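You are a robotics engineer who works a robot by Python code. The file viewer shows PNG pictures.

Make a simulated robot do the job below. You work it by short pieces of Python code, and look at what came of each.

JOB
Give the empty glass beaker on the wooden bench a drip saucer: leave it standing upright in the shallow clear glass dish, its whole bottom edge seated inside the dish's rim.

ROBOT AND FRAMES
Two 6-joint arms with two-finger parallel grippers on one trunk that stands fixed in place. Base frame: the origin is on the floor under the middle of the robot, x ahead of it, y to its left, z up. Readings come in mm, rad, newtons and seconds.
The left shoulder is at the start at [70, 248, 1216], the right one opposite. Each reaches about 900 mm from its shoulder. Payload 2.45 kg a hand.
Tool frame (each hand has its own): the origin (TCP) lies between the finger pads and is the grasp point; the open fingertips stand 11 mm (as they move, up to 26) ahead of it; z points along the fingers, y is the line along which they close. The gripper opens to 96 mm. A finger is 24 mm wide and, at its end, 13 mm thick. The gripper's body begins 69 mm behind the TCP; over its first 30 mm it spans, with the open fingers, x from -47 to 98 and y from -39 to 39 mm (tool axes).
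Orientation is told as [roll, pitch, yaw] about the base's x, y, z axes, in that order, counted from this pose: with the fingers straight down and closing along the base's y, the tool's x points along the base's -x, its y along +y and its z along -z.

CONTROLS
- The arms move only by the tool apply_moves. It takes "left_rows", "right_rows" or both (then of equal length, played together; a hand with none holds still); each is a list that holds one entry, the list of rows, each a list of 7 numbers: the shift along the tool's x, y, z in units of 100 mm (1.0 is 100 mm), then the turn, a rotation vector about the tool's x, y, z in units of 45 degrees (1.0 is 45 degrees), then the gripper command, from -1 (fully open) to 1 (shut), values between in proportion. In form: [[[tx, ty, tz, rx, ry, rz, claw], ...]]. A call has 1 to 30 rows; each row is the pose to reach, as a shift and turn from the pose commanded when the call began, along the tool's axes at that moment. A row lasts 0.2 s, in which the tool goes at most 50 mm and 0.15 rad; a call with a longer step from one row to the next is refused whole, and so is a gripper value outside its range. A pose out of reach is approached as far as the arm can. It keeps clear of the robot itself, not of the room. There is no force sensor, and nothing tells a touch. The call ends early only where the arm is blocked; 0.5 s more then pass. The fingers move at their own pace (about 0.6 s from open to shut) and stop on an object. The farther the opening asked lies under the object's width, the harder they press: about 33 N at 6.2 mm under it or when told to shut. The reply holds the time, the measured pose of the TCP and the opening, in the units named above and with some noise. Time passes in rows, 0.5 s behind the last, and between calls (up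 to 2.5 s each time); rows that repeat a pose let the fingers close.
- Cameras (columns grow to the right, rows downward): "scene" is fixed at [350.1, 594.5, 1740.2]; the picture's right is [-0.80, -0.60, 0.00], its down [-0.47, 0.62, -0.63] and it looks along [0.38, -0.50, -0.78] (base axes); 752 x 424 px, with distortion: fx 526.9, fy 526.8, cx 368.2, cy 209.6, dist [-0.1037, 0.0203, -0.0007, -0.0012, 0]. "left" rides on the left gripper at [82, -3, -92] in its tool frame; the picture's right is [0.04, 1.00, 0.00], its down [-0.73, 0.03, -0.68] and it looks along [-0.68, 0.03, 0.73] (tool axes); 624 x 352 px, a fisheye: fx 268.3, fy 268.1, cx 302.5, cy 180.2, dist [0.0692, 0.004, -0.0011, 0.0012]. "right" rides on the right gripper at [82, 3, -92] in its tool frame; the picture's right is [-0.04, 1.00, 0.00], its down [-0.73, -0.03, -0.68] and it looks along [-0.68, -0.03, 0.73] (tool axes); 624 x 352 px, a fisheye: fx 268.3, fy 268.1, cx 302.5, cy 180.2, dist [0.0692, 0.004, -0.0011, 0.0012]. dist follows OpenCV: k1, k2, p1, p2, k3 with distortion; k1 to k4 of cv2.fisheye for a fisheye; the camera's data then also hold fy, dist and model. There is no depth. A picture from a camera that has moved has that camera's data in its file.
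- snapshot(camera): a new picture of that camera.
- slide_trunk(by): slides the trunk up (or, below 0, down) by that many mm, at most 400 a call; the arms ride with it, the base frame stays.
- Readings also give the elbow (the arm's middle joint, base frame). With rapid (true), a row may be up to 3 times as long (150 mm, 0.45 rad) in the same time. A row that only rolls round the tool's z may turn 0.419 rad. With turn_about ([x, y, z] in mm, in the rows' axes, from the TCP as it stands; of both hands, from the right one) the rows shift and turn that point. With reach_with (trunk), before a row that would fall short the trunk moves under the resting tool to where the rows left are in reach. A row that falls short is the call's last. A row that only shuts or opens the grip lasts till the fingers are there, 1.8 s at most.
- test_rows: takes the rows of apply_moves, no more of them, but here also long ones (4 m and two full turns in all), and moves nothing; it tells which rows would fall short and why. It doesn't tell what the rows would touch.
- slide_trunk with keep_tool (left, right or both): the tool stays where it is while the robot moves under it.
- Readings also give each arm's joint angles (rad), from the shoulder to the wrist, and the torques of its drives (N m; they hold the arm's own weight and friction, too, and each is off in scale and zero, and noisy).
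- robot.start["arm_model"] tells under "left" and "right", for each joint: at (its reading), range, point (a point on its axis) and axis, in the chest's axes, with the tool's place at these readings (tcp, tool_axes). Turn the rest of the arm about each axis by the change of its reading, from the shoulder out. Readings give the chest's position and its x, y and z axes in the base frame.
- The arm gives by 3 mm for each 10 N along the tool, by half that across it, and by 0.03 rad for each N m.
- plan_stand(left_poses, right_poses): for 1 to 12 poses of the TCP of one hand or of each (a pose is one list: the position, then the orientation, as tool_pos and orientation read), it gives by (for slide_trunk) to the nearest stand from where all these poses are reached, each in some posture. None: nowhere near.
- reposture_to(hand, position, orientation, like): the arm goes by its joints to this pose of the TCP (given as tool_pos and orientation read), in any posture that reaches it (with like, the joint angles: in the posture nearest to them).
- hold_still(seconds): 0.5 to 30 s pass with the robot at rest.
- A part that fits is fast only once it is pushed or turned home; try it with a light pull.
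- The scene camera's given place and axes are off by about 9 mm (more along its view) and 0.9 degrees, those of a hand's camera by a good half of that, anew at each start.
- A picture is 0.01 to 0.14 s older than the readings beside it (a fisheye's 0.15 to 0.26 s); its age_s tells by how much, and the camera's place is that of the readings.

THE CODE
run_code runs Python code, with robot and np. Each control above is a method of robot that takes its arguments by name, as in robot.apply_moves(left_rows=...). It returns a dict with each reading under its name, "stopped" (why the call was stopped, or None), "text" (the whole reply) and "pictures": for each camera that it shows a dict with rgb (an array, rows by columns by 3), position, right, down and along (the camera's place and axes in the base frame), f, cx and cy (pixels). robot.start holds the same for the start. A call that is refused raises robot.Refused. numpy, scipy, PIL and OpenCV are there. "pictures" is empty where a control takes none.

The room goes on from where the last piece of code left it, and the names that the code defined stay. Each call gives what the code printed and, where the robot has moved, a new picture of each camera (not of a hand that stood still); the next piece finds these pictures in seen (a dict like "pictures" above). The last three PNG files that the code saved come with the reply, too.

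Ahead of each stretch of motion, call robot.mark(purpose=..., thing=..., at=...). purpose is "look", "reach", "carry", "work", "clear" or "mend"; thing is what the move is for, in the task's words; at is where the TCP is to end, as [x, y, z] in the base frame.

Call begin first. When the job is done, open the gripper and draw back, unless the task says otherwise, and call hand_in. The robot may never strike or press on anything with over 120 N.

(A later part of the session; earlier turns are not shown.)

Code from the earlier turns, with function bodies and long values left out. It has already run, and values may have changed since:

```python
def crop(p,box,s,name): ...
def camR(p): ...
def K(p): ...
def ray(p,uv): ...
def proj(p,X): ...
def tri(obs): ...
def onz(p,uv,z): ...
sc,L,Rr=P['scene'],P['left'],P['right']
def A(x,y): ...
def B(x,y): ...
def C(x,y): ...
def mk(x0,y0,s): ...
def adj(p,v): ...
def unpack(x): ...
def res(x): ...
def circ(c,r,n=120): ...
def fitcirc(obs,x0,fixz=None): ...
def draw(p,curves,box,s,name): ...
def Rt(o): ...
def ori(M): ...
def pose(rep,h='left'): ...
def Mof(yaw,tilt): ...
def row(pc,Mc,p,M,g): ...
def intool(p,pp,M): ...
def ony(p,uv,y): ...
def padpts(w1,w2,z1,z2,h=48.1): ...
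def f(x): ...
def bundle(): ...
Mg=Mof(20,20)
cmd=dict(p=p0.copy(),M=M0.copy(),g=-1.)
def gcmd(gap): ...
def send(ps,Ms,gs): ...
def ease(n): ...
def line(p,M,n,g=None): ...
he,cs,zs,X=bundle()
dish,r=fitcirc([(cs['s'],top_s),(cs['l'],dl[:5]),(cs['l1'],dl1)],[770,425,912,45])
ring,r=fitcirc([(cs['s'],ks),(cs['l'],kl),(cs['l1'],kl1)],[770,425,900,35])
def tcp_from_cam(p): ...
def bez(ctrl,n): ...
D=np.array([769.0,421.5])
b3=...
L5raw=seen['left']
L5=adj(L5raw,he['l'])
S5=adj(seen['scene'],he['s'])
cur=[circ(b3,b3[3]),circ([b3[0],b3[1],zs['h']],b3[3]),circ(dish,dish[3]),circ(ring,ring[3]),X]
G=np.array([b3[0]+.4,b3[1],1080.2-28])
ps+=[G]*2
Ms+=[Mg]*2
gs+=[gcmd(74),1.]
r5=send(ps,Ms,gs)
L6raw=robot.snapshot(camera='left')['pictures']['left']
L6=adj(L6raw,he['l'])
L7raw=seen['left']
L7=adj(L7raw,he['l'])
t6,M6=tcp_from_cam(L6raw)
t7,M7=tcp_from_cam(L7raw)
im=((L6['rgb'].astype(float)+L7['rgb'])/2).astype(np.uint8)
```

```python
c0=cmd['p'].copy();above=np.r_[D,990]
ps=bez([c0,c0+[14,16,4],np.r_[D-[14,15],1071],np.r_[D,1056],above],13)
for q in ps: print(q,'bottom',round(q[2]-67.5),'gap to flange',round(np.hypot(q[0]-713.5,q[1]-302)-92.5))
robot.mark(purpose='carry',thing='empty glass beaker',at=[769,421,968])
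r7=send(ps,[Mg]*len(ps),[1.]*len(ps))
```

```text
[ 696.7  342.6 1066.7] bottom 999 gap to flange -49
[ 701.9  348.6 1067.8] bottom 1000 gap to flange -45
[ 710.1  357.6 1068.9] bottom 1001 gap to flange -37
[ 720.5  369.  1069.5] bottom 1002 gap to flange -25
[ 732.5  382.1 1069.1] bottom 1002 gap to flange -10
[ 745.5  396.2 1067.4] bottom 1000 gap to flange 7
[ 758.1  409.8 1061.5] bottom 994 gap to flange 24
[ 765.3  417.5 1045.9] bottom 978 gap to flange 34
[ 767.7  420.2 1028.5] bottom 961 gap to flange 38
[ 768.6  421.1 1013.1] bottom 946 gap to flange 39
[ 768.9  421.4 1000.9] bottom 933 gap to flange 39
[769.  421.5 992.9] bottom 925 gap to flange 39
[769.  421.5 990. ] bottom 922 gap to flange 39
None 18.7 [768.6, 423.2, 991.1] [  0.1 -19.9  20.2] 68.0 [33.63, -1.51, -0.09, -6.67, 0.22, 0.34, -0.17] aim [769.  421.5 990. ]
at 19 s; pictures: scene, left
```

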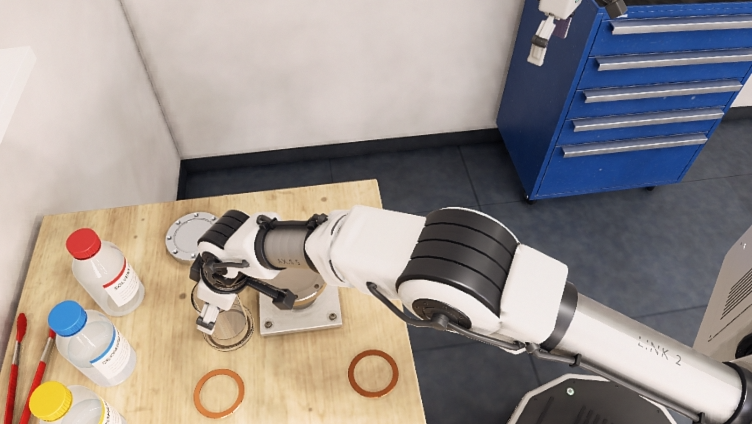

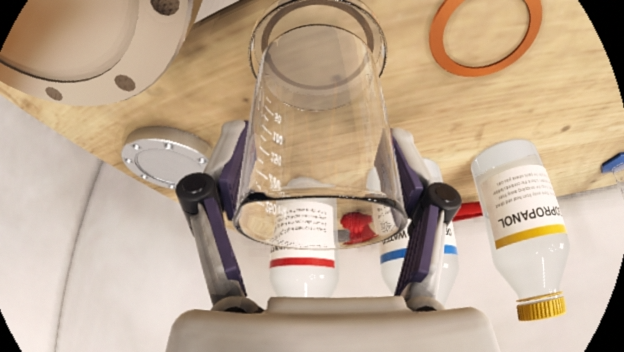

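```python
L8raw=seen['left'];L8=adj(L8raw,he['l']);S8=adj(seen['scene'],he['s']);t8,M8=tcp_from_cam(L8raw);print(t8)
def held(t,M,z,r): return (circ([b3[0],b3[1],z],r)-t6)@M6@M.T+t
cur=[held(t8,M8,1080.2,34.4),held(t8,M8,985,33),circ(dish,dish[3]),circ(ring,ring[3]),X,circ([dish[0],dish[1],899],dish[3])]
draw(L8,cur,(230,0,410,150),7,'a.png')
draw(S8,cur,(180,265,275,360),11,'b.png')
crop(L8,(230,0,410,150),7,'c.png')
```

```text
[768.2 420.9 991.1]
at 19 s; pictures: a.png, b.png, c.png
```

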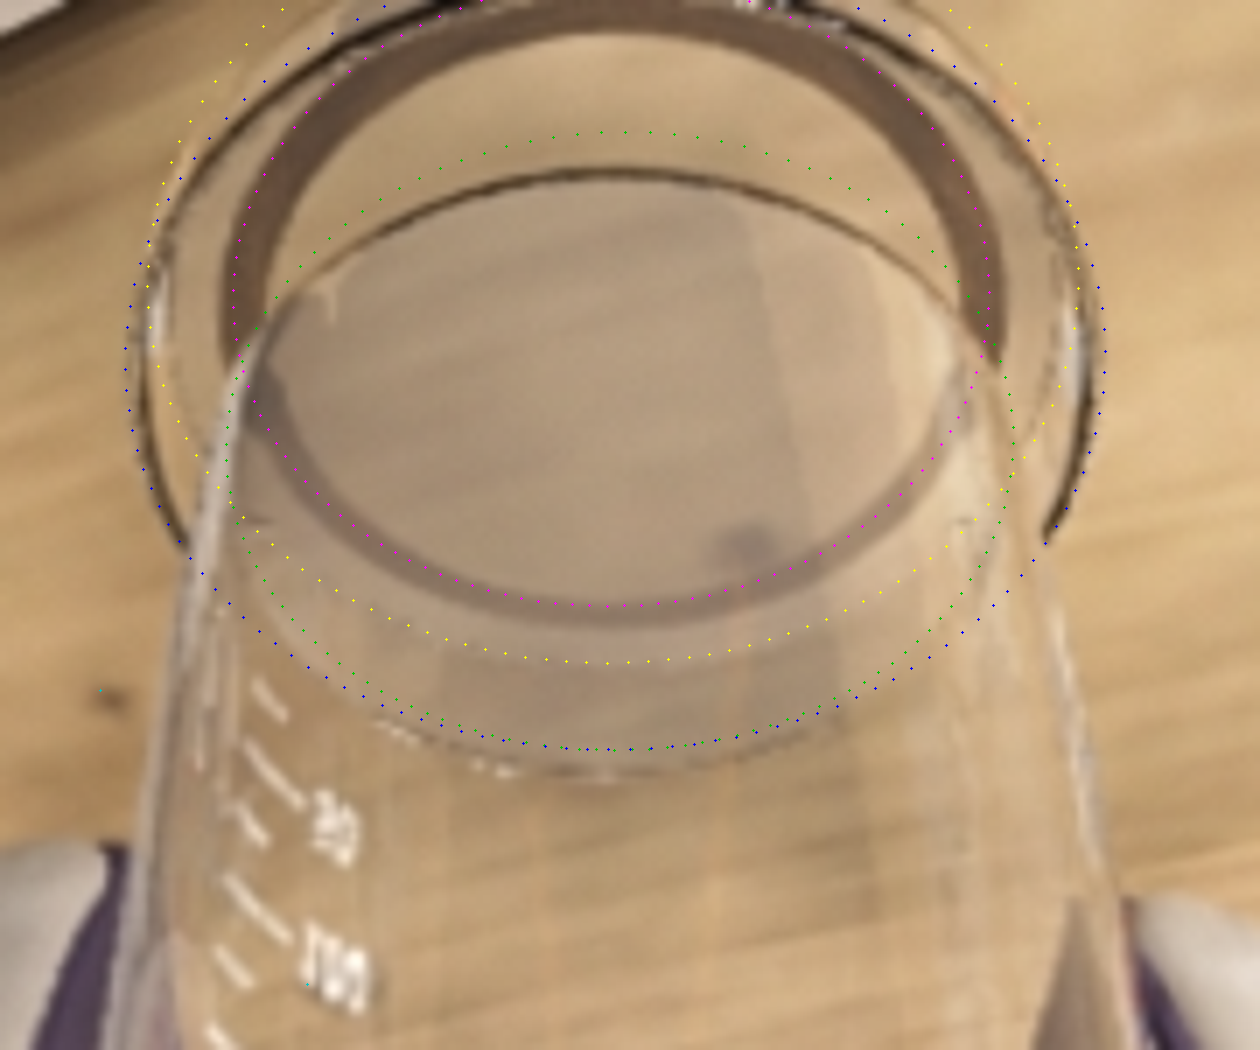

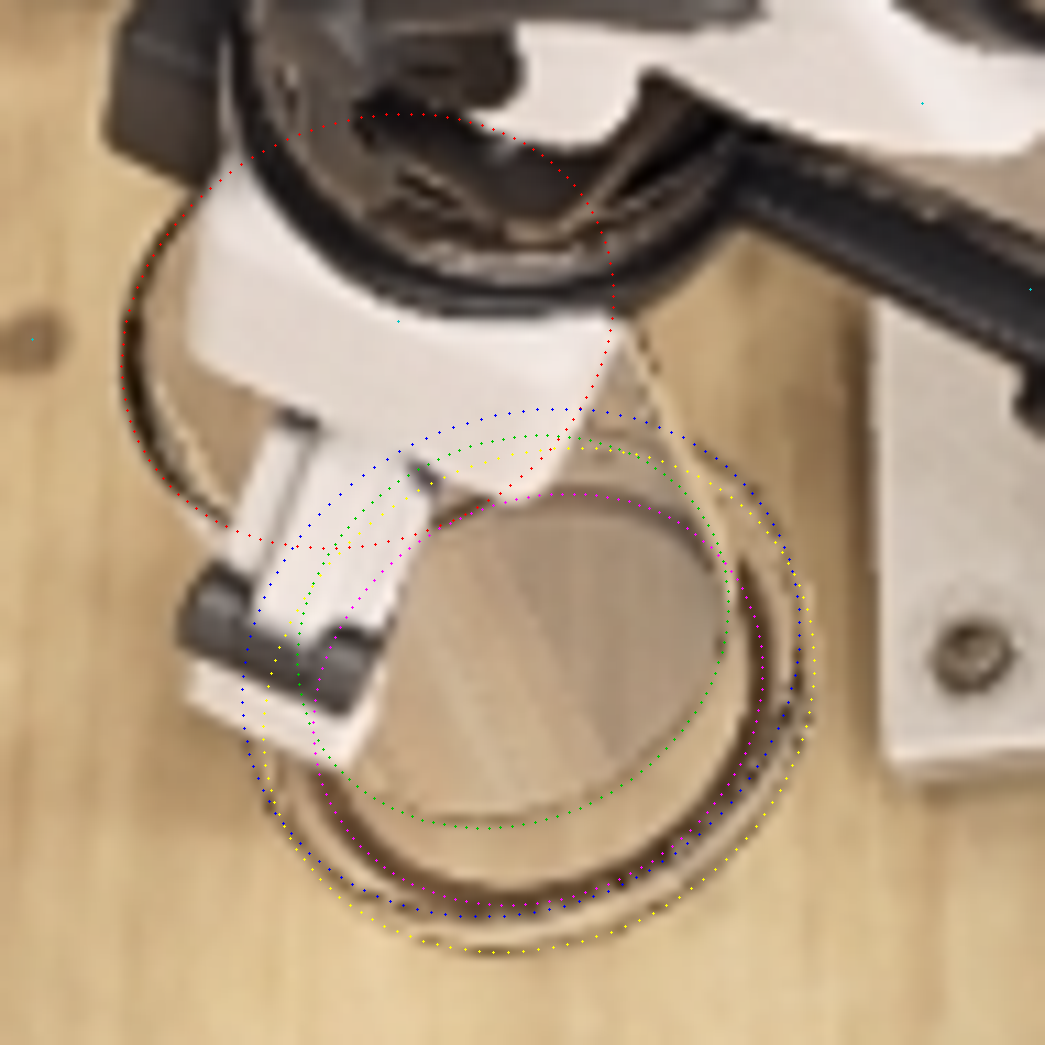

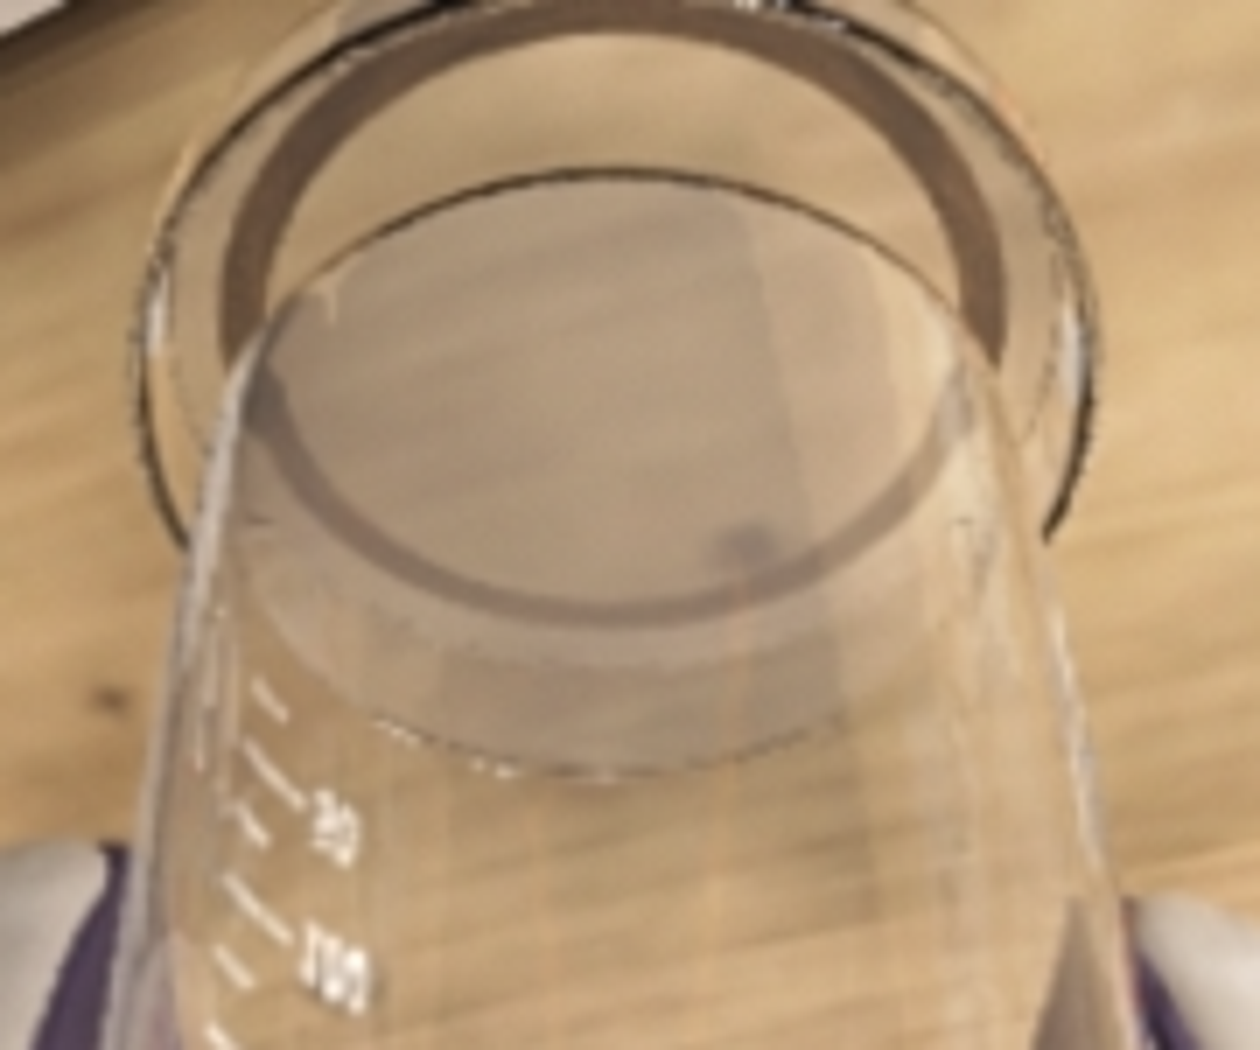

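```python
put=np.array([769.3,421.6,965.8])
robot.mark(purpose='carry',thing='empty glass beaker',at=put.round(0).tolist())
r8=send(*line(put,Mg,6))
L9raw=robot.snapshot(camera='left')['pictures']['left'];print(tcp_from_cam(L9raw)[0])
crop(L9raw,(220,0,420,270),4,'a.png')
S9=adj(robot.snapshot(camera='scene')['pictures']['scene'],he['s'])
draw(S9,[circ([769,421.5,900],33),circ(dish,dish[3]),circ([769,421.5,995],34.4)],(180,265,275,360),11,'b.png')
```

```text
None 20.0 [769.7, 421.6, 969.7] [  0.2 -20.3  20. ] 68.0 [27.18, -2.44, -0.12, -4.15, 0.5, -0.11, -0.13] aim [769.3 421.6 965.8]
[769.9 421.4 968.9]
at 20 s; pictures: scene, left, a.png, b.png
```

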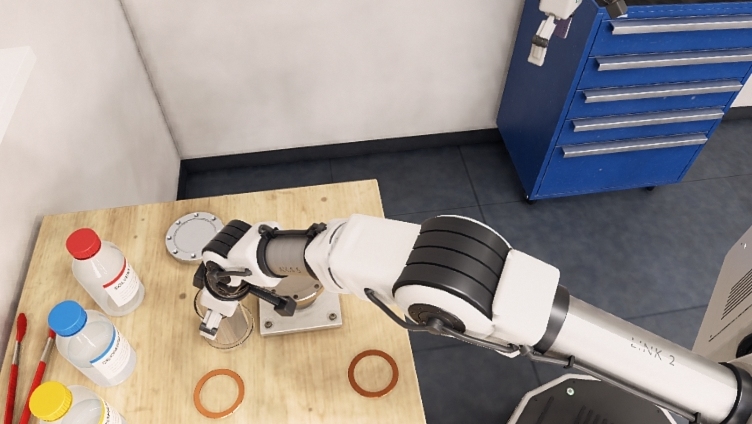

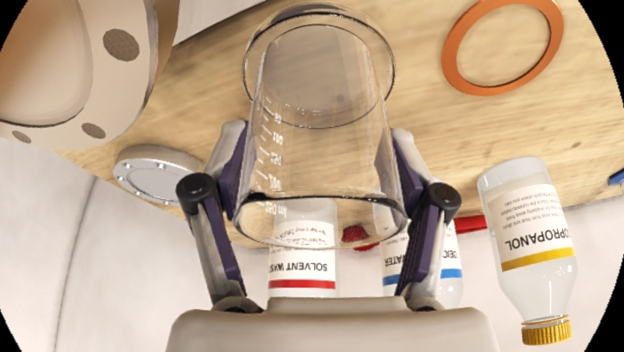

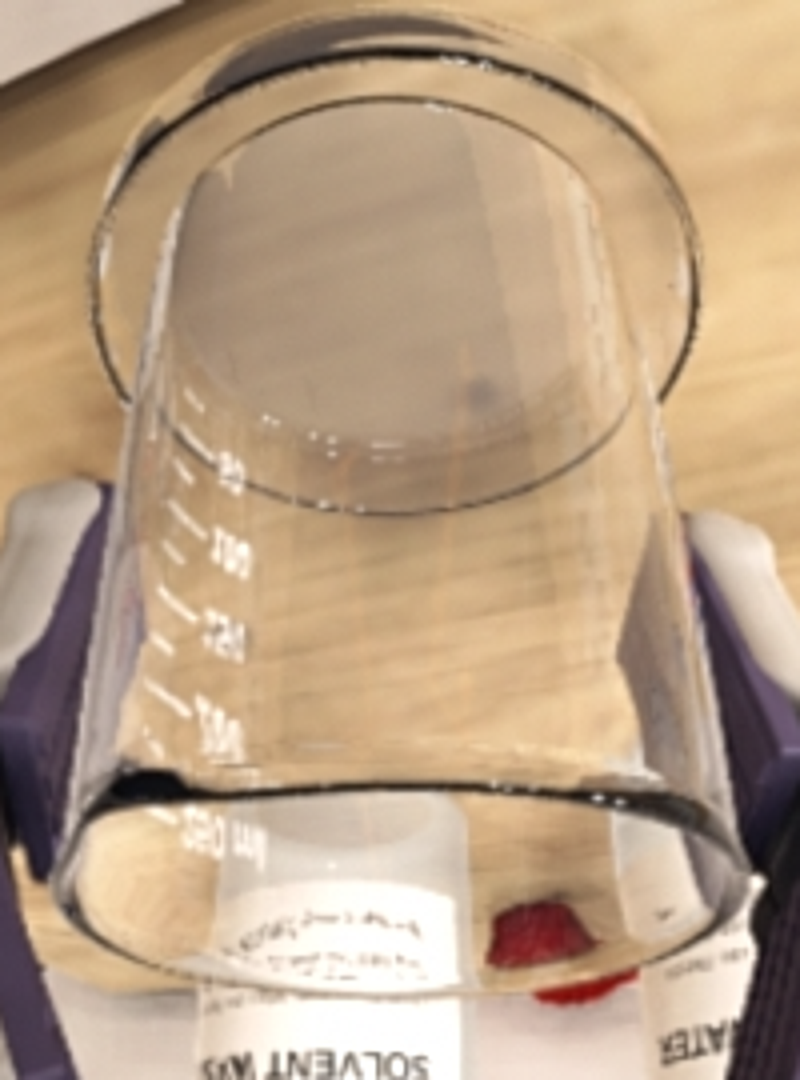

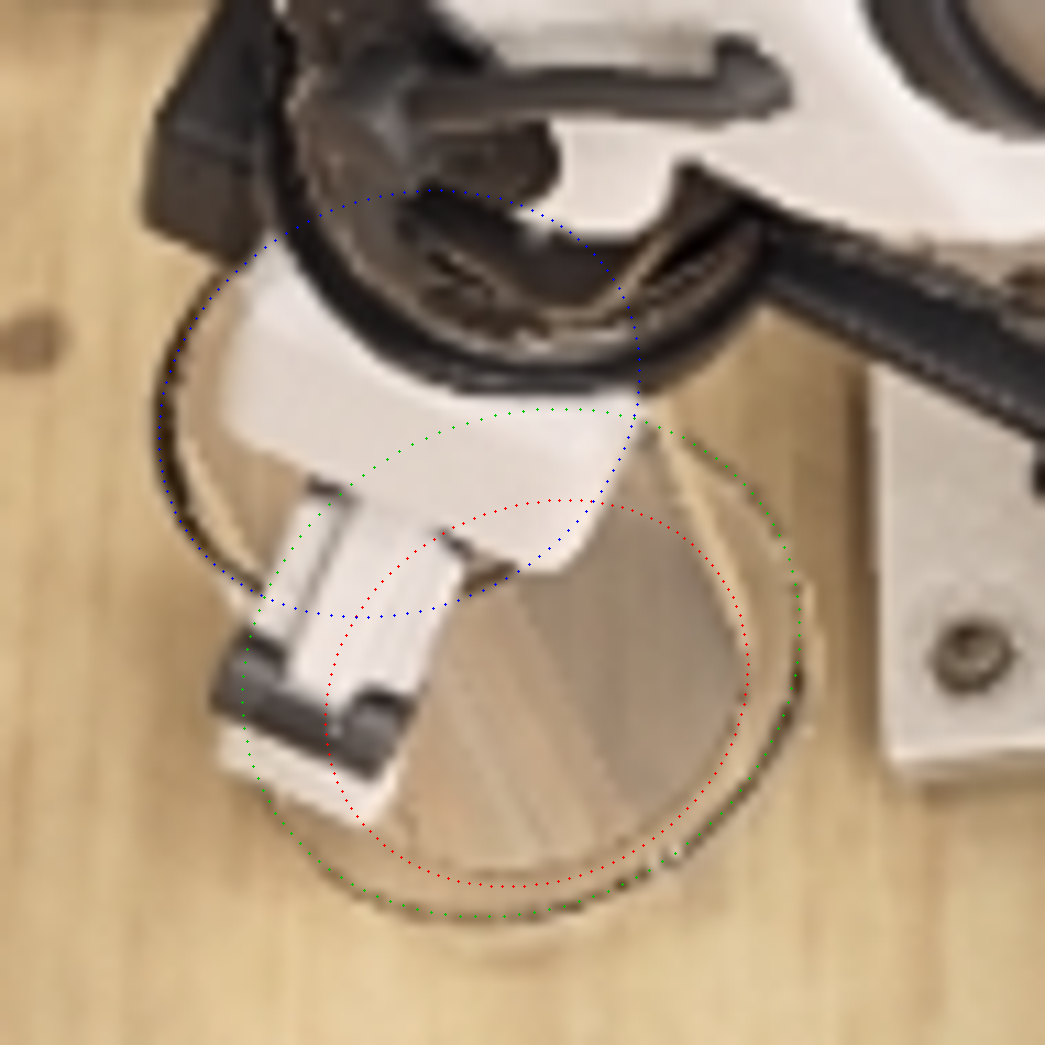

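```python
c0=cmd['p'].copy()+[0,0,1.8]
end=np.array([722,404,1105.])
robot.mark(purpose='clear',thing='empty glass beaker',at=end.tolist())
ps=[c0,c0,c0]+bez([c0,c0-45*Mg[:,2],c0-90*Mg[:,2],end],8)
gs=[gcmd(74),gcmd(88),gcmd(88)]+[gcmd(88)]*2+[-1.]*6
r9=send(ps,[Mg]*len(ps),gs)
```

```text
None 22.7 [720.2, 404.0, 1105.6] [ -0.2 -19.9  20.2] 96.3 [29.51, -2.82, -0.13, -6.27, 0.21, 0.28, -0.14] aim [ 722.  404. 1105.]
at 23 s; pictures: scene, left
```

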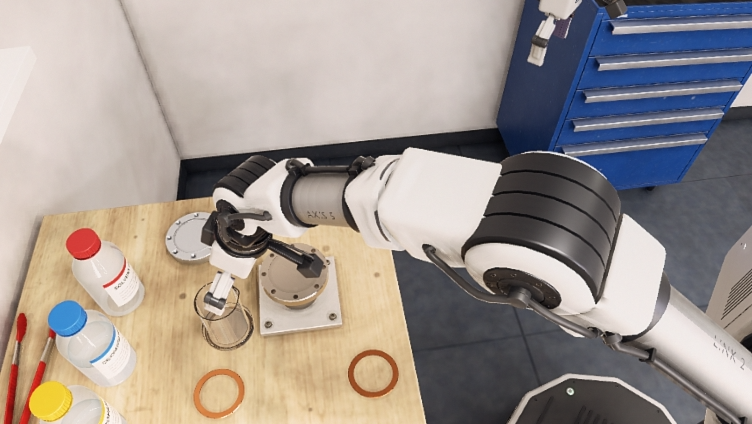

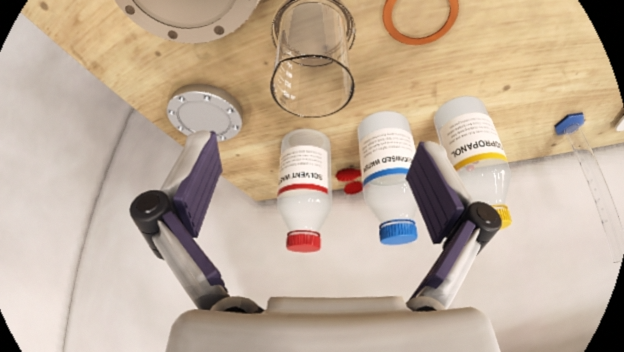

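```python
La=adj(seen['left'],he['l']);Sa=adj(seen['scene'],he['s'])
cur=[circ([769,421.5,900.5],33),circ(dish,dish[3]),circ([769,421.5,995.5],34.4)]
draw(Sa,cur,(180,265,275,360),11,'a.png');draw(La,cur,(255,0,375,130),8,'b.png')
im=((sc['rgb'].astype(float)+Sa['rgb'])/2).astype(np.uint8);crop({'rgb':im},(0,160,430,424),3,'c.png')
```

```text
at 23 s; pictures: a.png, b.png, c.png
```

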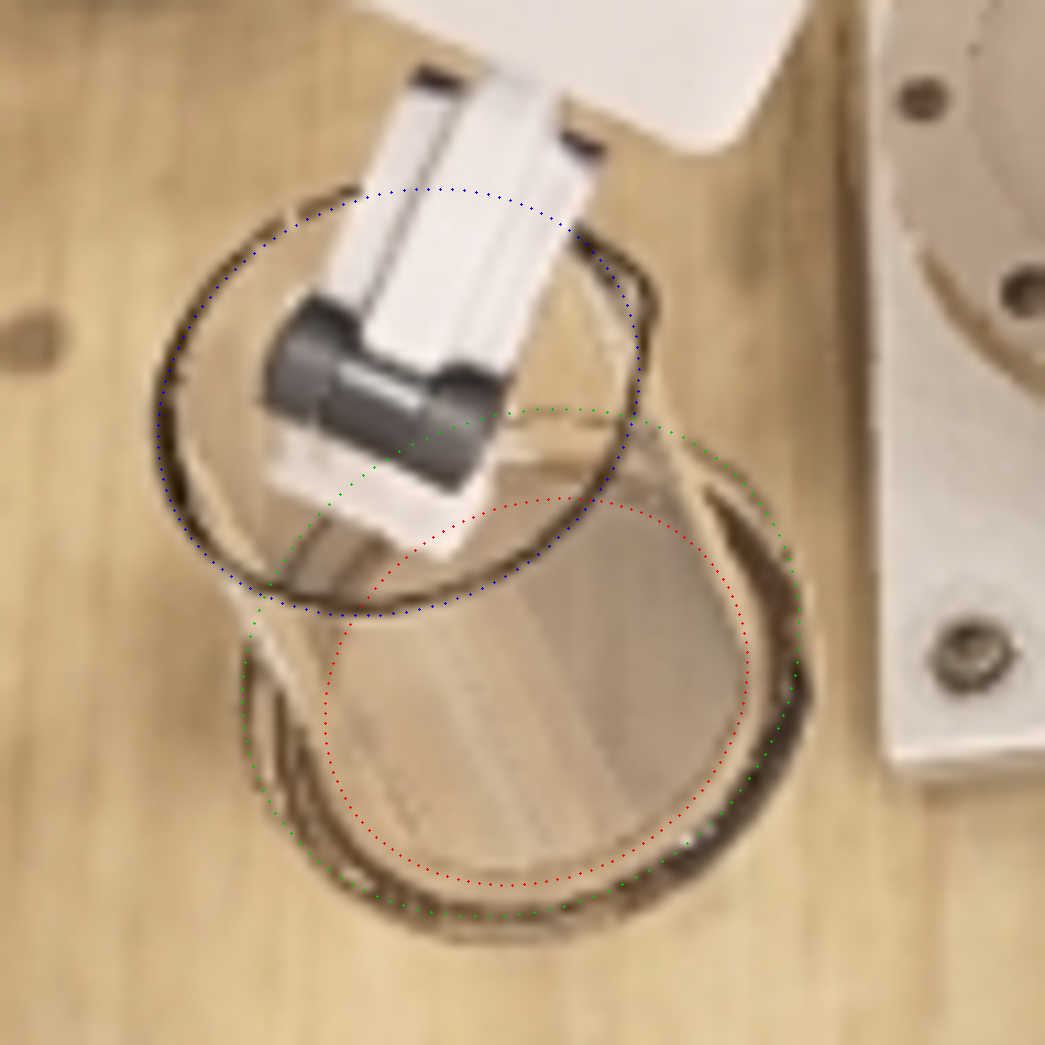

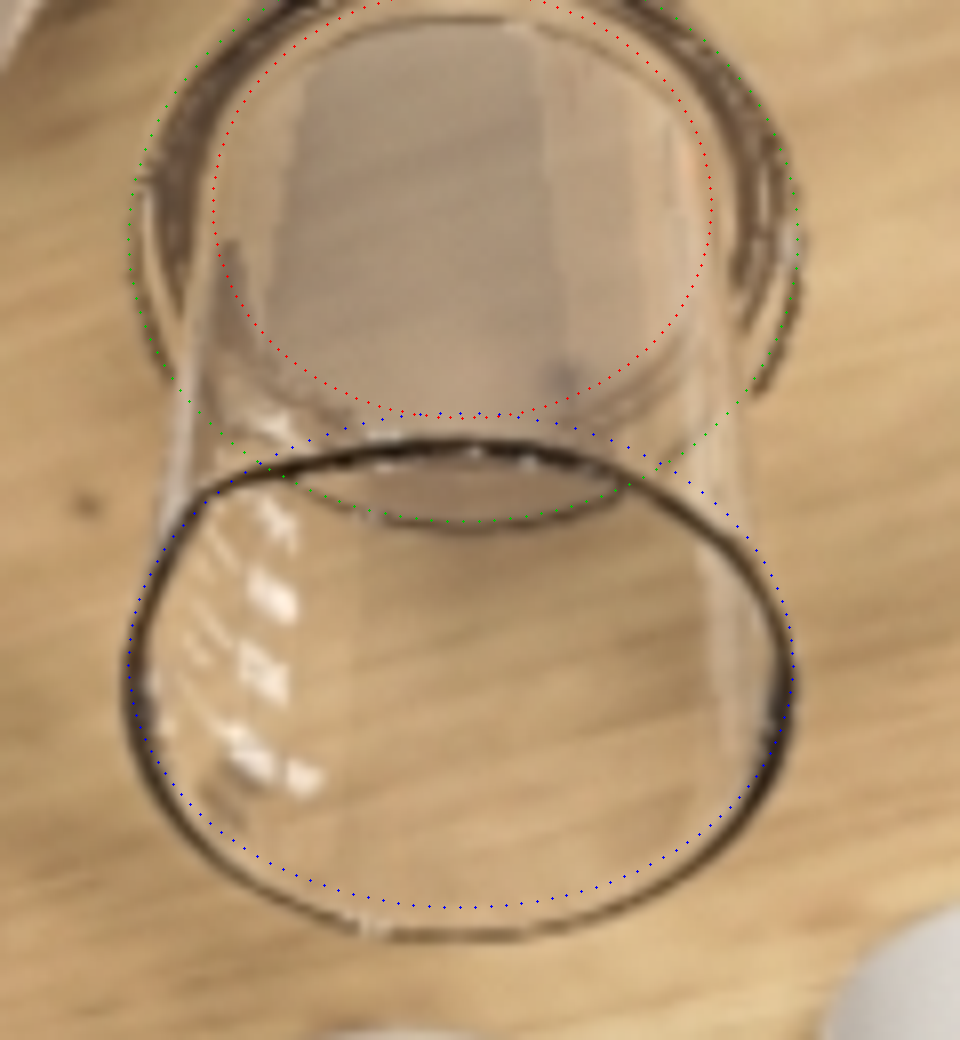

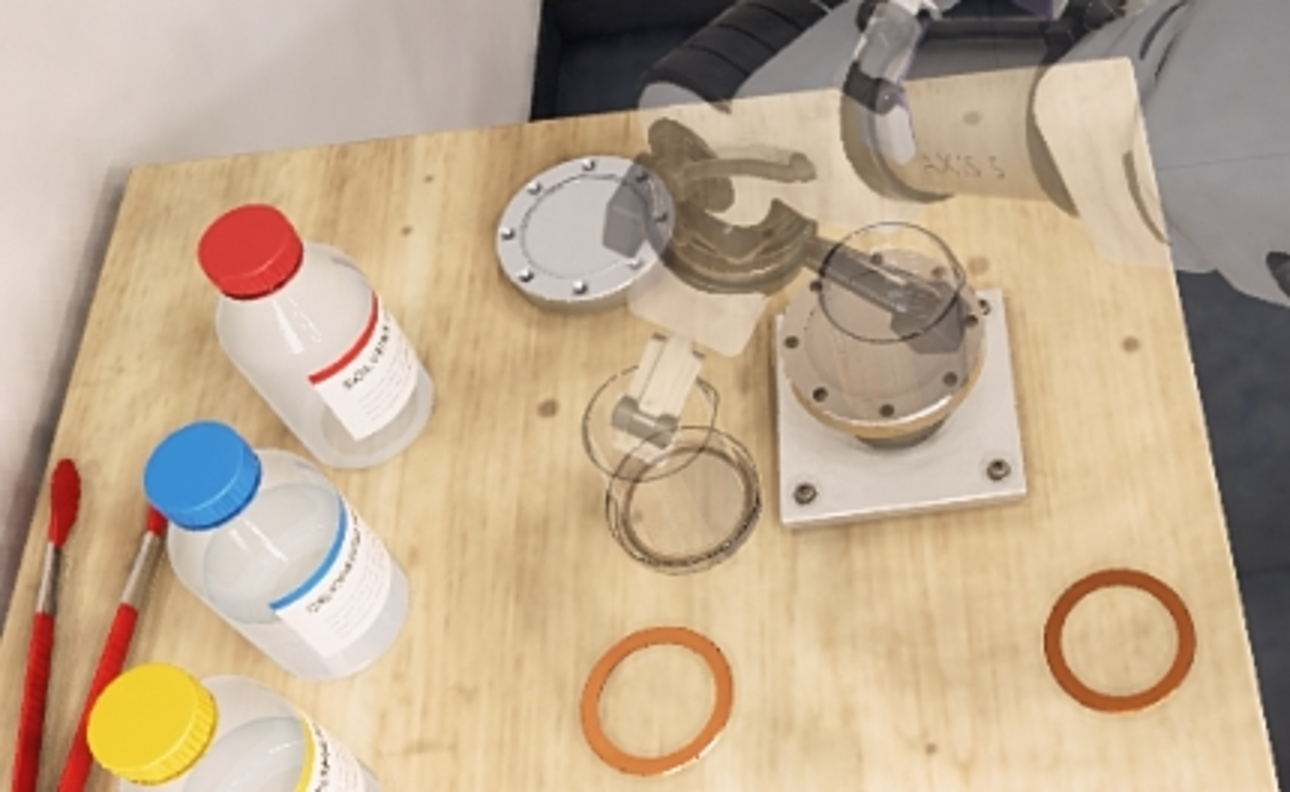

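Request:
hand_in()

```text
Handed in.
```

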